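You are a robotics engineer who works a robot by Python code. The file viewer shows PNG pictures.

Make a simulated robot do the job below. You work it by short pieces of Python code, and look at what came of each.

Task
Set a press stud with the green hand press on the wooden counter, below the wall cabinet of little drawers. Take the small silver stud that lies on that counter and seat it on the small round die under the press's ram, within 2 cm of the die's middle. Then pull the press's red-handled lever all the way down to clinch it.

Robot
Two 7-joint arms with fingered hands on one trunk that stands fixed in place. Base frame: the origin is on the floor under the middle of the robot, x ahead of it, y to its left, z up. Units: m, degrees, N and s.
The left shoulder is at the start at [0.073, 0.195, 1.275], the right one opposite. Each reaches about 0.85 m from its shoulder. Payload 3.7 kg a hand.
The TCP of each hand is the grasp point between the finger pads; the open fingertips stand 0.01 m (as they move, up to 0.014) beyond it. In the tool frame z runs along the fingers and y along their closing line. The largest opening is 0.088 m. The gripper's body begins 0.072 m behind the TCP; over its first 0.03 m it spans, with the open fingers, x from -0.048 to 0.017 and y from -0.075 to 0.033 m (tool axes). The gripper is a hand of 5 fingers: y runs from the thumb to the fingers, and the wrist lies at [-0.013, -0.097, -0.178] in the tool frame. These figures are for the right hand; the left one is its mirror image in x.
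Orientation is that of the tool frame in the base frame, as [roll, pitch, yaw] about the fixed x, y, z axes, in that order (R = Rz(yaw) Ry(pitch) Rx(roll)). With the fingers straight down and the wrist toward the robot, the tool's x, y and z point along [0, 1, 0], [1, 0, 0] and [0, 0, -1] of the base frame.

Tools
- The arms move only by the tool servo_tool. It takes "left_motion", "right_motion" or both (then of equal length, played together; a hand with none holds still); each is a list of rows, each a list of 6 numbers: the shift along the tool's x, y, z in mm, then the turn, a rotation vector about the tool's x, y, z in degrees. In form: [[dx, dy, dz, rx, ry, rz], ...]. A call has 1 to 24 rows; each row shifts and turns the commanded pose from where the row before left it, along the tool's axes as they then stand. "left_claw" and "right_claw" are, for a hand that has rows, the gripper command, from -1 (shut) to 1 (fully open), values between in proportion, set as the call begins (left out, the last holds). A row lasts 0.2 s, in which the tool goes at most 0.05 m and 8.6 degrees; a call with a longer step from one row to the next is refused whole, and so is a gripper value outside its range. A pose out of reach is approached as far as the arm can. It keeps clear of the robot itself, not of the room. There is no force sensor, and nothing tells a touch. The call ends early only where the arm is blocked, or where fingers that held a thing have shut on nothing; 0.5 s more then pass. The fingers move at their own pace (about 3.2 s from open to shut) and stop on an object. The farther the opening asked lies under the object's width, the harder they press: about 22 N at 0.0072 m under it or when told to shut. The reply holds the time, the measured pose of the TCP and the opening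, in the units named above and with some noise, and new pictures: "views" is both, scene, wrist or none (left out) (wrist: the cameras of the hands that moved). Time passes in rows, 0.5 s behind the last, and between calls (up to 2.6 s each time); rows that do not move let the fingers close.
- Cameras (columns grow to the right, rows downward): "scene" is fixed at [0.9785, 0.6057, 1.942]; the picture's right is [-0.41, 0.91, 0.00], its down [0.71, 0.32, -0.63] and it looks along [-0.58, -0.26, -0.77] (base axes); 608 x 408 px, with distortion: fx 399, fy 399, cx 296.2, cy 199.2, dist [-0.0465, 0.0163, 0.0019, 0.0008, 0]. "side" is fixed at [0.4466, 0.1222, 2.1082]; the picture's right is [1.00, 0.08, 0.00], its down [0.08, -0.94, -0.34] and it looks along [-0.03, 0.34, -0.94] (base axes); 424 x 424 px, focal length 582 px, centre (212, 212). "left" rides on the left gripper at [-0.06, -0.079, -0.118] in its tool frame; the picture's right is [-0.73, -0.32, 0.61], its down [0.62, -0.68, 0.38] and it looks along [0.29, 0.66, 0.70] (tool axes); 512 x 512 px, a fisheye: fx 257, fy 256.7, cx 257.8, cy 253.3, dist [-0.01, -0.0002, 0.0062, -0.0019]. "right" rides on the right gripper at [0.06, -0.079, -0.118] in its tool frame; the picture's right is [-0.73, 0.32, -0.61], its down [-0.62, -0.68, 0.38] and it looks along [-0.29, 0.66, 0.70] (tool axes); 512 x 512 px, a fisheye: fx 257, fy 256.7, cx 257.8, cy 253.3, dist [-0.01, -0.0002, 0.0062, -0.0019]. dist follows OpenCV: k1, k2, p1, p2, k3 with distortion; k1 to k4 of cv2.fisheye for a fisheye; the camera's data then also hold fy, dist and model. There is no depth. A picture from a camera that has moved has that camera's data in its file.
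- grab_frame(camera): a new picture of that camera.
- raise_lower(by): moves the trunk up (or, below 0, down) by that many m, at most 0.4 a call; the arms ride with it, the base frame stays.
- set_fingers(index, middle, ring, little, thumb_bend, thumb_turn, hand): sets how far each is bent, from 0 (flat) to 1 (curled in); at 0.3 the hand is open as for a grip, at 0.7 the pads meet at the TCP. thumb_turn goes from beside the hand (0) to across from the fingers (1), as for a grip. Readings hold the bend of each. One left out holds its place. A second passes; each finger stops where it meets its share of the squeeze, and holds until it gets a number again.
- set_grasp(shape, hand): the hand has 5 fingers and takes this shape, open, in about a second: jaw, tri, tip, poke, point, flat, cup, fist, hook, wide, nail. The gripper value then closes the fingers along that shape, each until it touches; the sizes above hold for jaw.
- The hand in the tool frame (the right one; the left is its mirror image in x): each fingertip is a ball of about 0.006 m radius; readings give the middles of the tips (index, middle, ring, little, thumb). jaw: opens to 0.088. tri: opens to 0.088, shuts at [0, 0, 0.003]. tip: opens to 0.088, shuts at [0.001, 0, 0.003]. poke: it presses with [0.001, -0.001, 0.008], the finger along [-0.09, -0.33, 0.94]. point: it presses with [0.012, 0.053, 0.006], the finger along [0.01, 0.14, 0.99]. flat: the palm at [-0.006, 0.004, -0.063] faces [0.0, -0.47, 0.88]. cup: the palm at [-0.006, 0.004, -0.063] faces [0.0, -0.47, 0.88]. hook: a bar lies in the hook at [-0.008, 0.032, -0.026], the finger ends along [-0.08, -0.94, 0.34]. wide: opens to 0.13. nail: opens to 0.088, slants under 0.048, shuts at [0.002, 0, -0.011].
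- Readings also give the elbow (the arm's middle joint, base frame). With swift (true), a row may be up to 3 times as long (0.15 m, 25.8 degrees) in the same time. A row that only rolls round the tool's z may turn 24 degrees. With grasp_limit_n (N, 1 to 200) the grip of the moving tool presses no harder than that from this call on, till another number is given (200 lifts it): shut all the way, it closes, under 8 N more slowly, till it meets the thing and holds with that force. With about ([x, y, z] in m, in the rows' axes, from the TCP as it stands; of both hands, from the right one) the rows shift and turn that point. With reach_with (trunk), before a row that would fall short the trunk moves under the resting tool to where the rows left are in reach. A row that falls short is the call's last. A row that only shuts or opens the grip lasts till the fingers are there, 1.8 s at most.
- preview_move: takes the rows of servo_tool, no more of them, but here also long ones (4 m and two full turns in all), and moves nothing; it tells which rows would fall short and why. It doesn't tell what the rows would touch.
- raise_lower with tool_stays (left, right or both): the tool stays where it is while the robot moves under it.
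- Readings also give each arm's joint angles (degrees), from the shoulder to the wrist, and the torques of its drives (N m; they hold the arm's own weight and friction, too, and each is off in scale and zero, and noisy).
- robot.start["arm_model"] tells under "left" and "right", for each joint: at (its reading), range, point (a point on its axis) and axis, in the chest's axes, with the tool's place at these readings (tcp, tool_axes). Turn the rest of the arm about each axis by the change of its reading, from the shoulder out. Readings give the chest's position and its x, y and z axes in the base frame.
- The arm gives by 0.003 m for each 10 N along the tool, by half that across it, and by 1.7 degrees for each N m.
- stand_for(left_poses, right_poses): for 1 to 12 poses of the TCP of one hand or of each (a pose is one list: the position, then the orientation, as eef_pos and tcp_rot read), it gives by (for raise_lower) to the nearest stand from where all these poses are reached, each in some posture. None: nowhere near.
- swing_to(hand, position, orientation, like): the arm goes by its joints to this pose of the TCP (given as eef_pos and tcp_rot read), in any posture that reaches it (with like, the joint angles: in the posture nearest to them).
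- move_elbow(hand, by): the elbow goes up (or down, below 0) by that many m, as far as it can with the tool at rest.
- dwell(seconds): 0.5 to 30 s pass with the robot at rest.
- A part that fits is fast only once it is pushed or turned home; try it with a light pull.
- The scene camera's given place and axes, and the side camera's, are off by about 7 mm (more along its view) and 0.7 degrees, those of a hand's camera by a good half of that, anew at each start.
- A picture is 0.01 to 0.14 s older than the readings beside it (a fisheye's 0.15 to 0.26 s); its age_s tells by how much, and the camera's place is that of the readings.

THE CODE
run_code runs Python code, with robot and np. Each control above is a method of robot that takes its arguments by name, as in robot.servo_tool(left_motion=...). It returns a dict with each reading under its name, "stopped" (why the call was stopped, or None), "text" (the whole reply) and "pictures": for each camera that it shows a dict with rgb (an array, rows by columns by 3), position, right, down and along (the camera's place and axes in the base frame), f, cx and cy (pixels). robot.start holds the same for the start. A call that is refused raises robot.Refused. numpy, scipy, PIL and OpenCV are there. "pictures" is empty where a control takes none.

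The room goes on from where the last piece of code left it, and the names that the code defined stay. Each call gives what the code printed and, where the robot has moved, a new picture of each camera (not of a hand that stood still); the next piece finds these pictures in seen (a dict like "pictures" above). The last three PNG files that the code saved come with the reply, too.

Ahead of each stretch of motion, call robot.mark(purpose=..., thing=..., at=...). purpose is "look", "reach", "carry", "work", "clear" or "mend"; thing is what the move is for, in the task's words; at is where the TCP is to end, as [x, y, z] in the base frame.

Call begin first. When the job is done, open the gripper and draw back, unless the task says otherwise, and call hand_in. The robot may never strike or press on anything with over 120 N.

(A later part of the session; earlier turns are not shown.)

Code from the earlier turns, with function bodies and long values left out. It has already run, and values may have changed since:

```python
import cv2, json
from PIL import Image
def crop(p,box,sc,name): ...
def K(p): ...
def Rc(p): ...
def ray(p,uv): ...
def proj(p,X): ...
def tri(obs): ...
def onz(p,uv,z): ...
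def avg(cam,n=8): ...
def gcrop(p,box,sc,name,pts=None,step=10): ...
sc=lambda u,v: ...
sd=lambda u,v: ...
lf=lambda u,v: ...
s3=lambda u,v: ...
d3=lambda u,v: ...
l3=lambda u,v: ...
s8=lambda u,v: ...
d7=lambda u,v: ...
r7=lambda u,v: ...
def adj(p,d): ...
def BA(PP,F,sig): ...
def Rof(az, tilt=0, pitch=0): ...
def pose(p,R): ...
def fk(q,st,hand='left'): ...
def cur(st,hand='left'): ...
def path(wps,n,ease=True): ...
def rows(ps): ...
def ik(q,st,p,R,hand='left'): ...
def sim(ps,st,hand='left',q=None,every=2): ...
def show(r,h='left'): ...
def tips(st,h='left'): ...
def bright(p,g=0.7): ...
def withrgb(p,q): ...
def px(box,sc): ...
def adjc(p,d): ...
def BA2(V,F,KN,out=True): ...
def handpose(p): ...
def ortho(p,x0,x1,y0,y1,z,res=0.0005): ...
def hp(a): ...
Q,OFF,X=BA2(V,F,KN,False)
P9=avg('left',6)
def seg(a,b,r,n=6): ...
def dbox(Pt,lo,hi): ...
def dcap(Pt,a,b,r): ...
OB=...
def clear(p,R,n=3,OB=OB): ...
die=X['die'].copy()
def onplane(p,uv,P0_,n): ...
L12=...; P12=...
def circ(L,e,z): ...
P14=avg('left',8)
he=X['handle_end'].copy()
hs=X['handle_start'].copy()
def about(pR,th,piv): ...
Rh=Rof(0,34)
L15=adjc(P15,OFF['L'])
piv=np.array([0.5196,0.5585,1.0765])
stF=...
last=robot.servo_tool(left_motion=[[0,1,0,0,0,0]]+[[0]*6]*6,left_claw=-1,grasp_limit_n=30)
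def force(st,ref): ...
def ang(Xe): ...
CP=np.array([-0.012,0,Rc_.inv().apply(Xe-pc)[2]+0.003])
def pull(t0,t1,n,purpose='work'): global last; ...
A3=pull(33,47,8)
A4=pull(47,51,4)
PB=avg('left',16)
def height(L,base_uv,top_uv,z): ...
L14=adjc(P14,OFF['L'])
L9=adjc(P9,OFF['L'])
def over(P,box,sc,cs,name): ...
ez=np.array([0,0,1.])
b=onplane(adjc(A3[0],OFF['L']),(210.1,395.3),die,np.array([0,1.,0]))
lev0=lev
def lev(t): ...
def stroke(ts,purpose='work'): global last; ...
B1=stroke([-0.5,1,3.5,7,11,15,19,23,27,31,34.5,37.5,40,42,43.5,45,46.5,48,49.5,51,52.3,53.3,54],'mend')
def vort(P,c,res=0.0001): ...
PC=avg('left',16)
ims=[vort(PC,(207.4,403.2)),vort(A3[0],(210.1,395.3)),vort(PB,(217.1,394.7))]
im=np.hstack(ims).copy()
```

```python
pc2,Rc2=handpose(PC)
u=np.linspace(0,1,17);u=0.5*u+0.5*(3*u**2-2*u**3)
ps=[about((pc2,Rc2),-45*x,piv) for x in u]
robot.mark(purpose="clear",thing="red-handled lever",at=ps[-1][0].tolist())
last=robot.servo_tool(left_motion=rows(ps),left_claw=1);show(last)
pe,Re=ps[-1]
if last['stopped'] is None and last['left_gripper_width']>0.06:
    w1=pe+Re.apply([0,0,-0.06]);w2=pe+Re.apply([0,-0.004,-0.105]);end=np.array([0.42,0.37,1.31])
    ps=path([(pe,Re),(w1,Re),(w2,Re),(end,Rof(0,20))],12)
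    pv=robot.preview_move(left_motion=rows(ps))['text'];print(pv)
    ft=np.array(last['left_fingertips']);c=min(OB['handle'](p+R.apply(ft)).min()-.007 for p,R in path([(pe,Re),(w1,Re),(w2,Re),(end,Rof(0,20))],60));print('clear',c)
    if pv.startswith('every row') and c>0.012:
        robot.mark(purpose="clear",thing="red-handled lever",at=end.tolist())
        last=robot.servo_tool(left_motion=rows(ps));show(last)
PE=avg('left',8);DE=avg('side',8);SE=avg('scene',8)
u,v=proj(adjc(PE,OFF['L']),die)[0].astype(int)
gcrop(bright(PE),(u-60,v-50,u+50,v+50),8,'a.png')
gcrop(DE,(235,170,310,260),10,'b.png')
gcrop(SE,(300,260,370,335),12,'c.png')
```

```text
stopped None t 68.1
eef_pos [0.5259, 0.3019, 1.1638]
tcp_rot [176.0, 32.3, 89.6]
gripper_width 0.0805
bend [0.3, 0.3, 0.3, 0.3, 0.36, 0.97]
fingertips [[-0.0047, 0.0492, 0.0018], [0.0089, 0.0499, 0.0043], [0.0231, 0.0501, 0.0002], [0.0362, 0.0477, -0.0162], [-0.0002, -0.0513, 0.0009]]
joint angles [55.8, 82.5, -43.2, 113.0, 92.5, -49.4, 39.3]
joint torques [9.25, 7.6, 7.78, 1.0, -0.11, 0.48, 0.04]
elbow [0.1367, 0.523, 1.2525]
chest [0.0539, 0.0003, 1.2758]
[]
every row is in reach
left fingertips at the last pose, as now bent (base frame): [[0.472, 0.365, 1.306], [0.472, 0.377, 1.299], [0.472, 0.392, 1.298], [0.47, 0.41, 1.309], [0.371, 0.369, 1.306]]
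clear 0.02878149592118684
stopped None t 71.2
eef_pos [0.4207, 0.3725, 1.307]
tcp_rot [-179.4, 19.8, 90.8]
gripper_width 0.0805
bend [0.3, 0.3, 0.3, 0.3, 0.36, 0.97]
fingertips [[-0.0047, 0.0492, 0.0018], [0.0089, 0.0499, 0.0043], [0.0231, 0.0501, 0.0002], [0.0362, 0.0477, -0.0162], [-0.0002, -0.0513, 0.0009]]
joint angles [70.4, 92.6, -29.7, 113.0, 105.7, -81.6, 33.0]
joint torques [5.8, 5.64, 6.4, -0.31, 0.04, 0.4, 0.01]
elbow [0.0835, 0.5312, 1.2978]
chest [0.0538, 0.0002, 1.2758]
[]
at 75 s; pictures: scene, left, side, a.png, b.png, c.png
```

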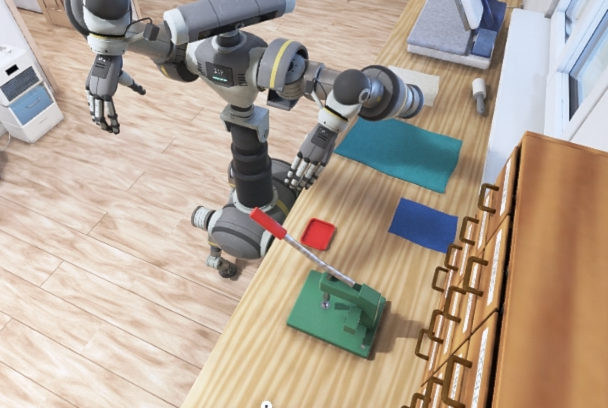

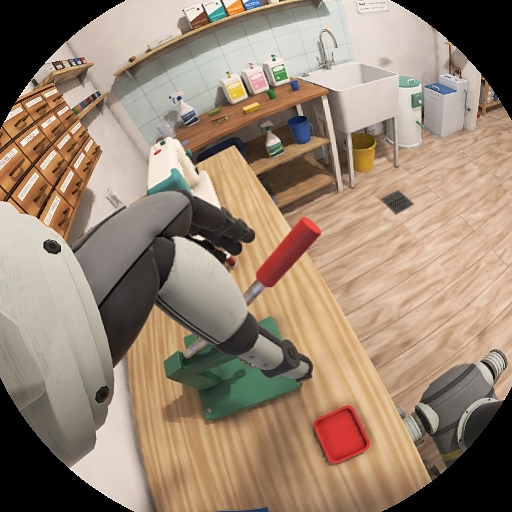

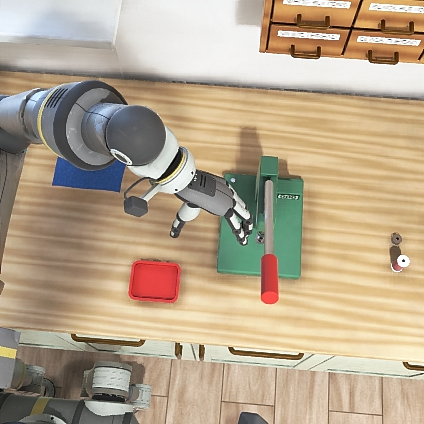

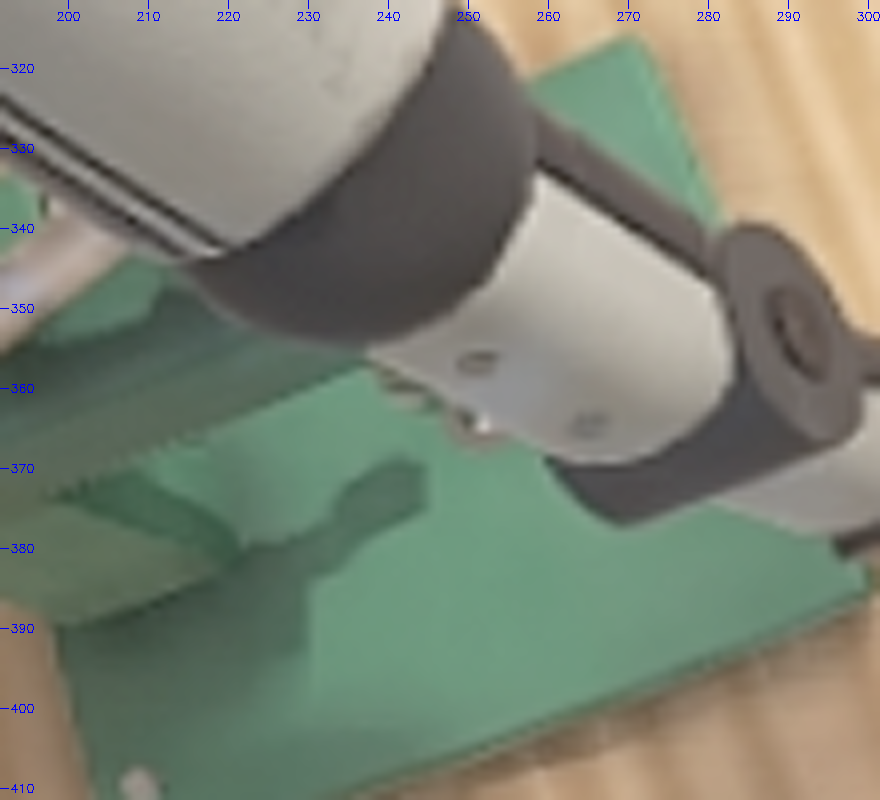

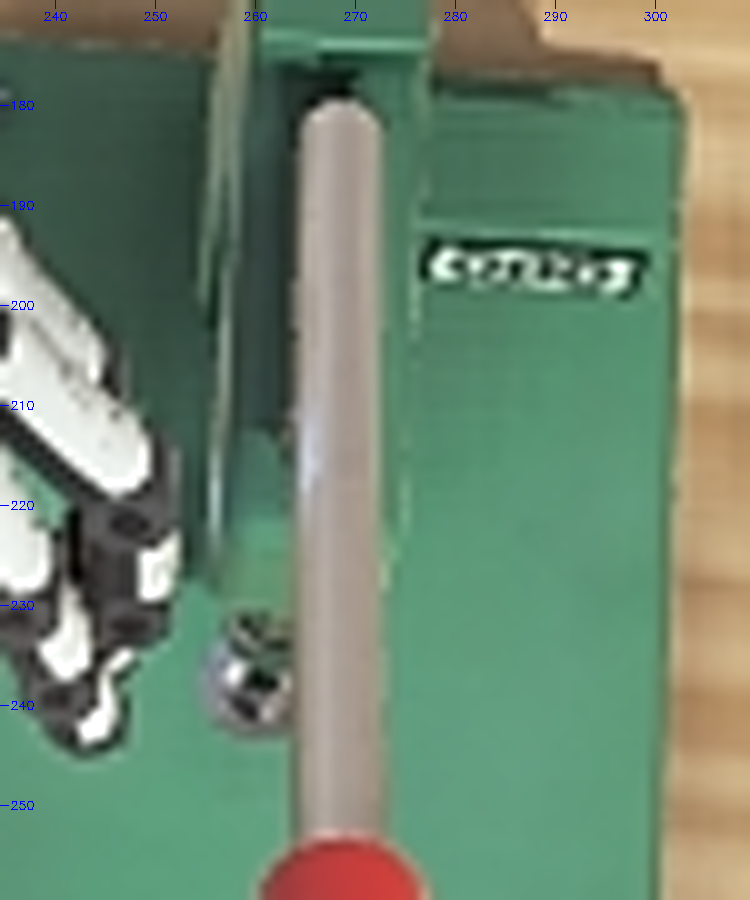

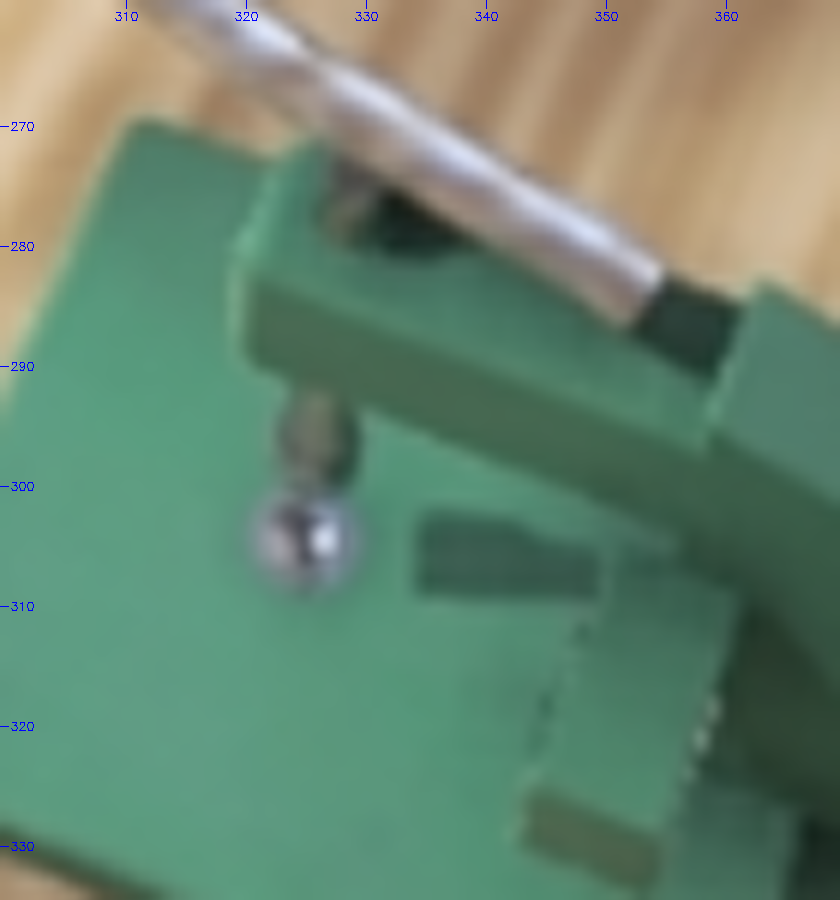

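Request:
hand_in()

```text
Handed in.
```

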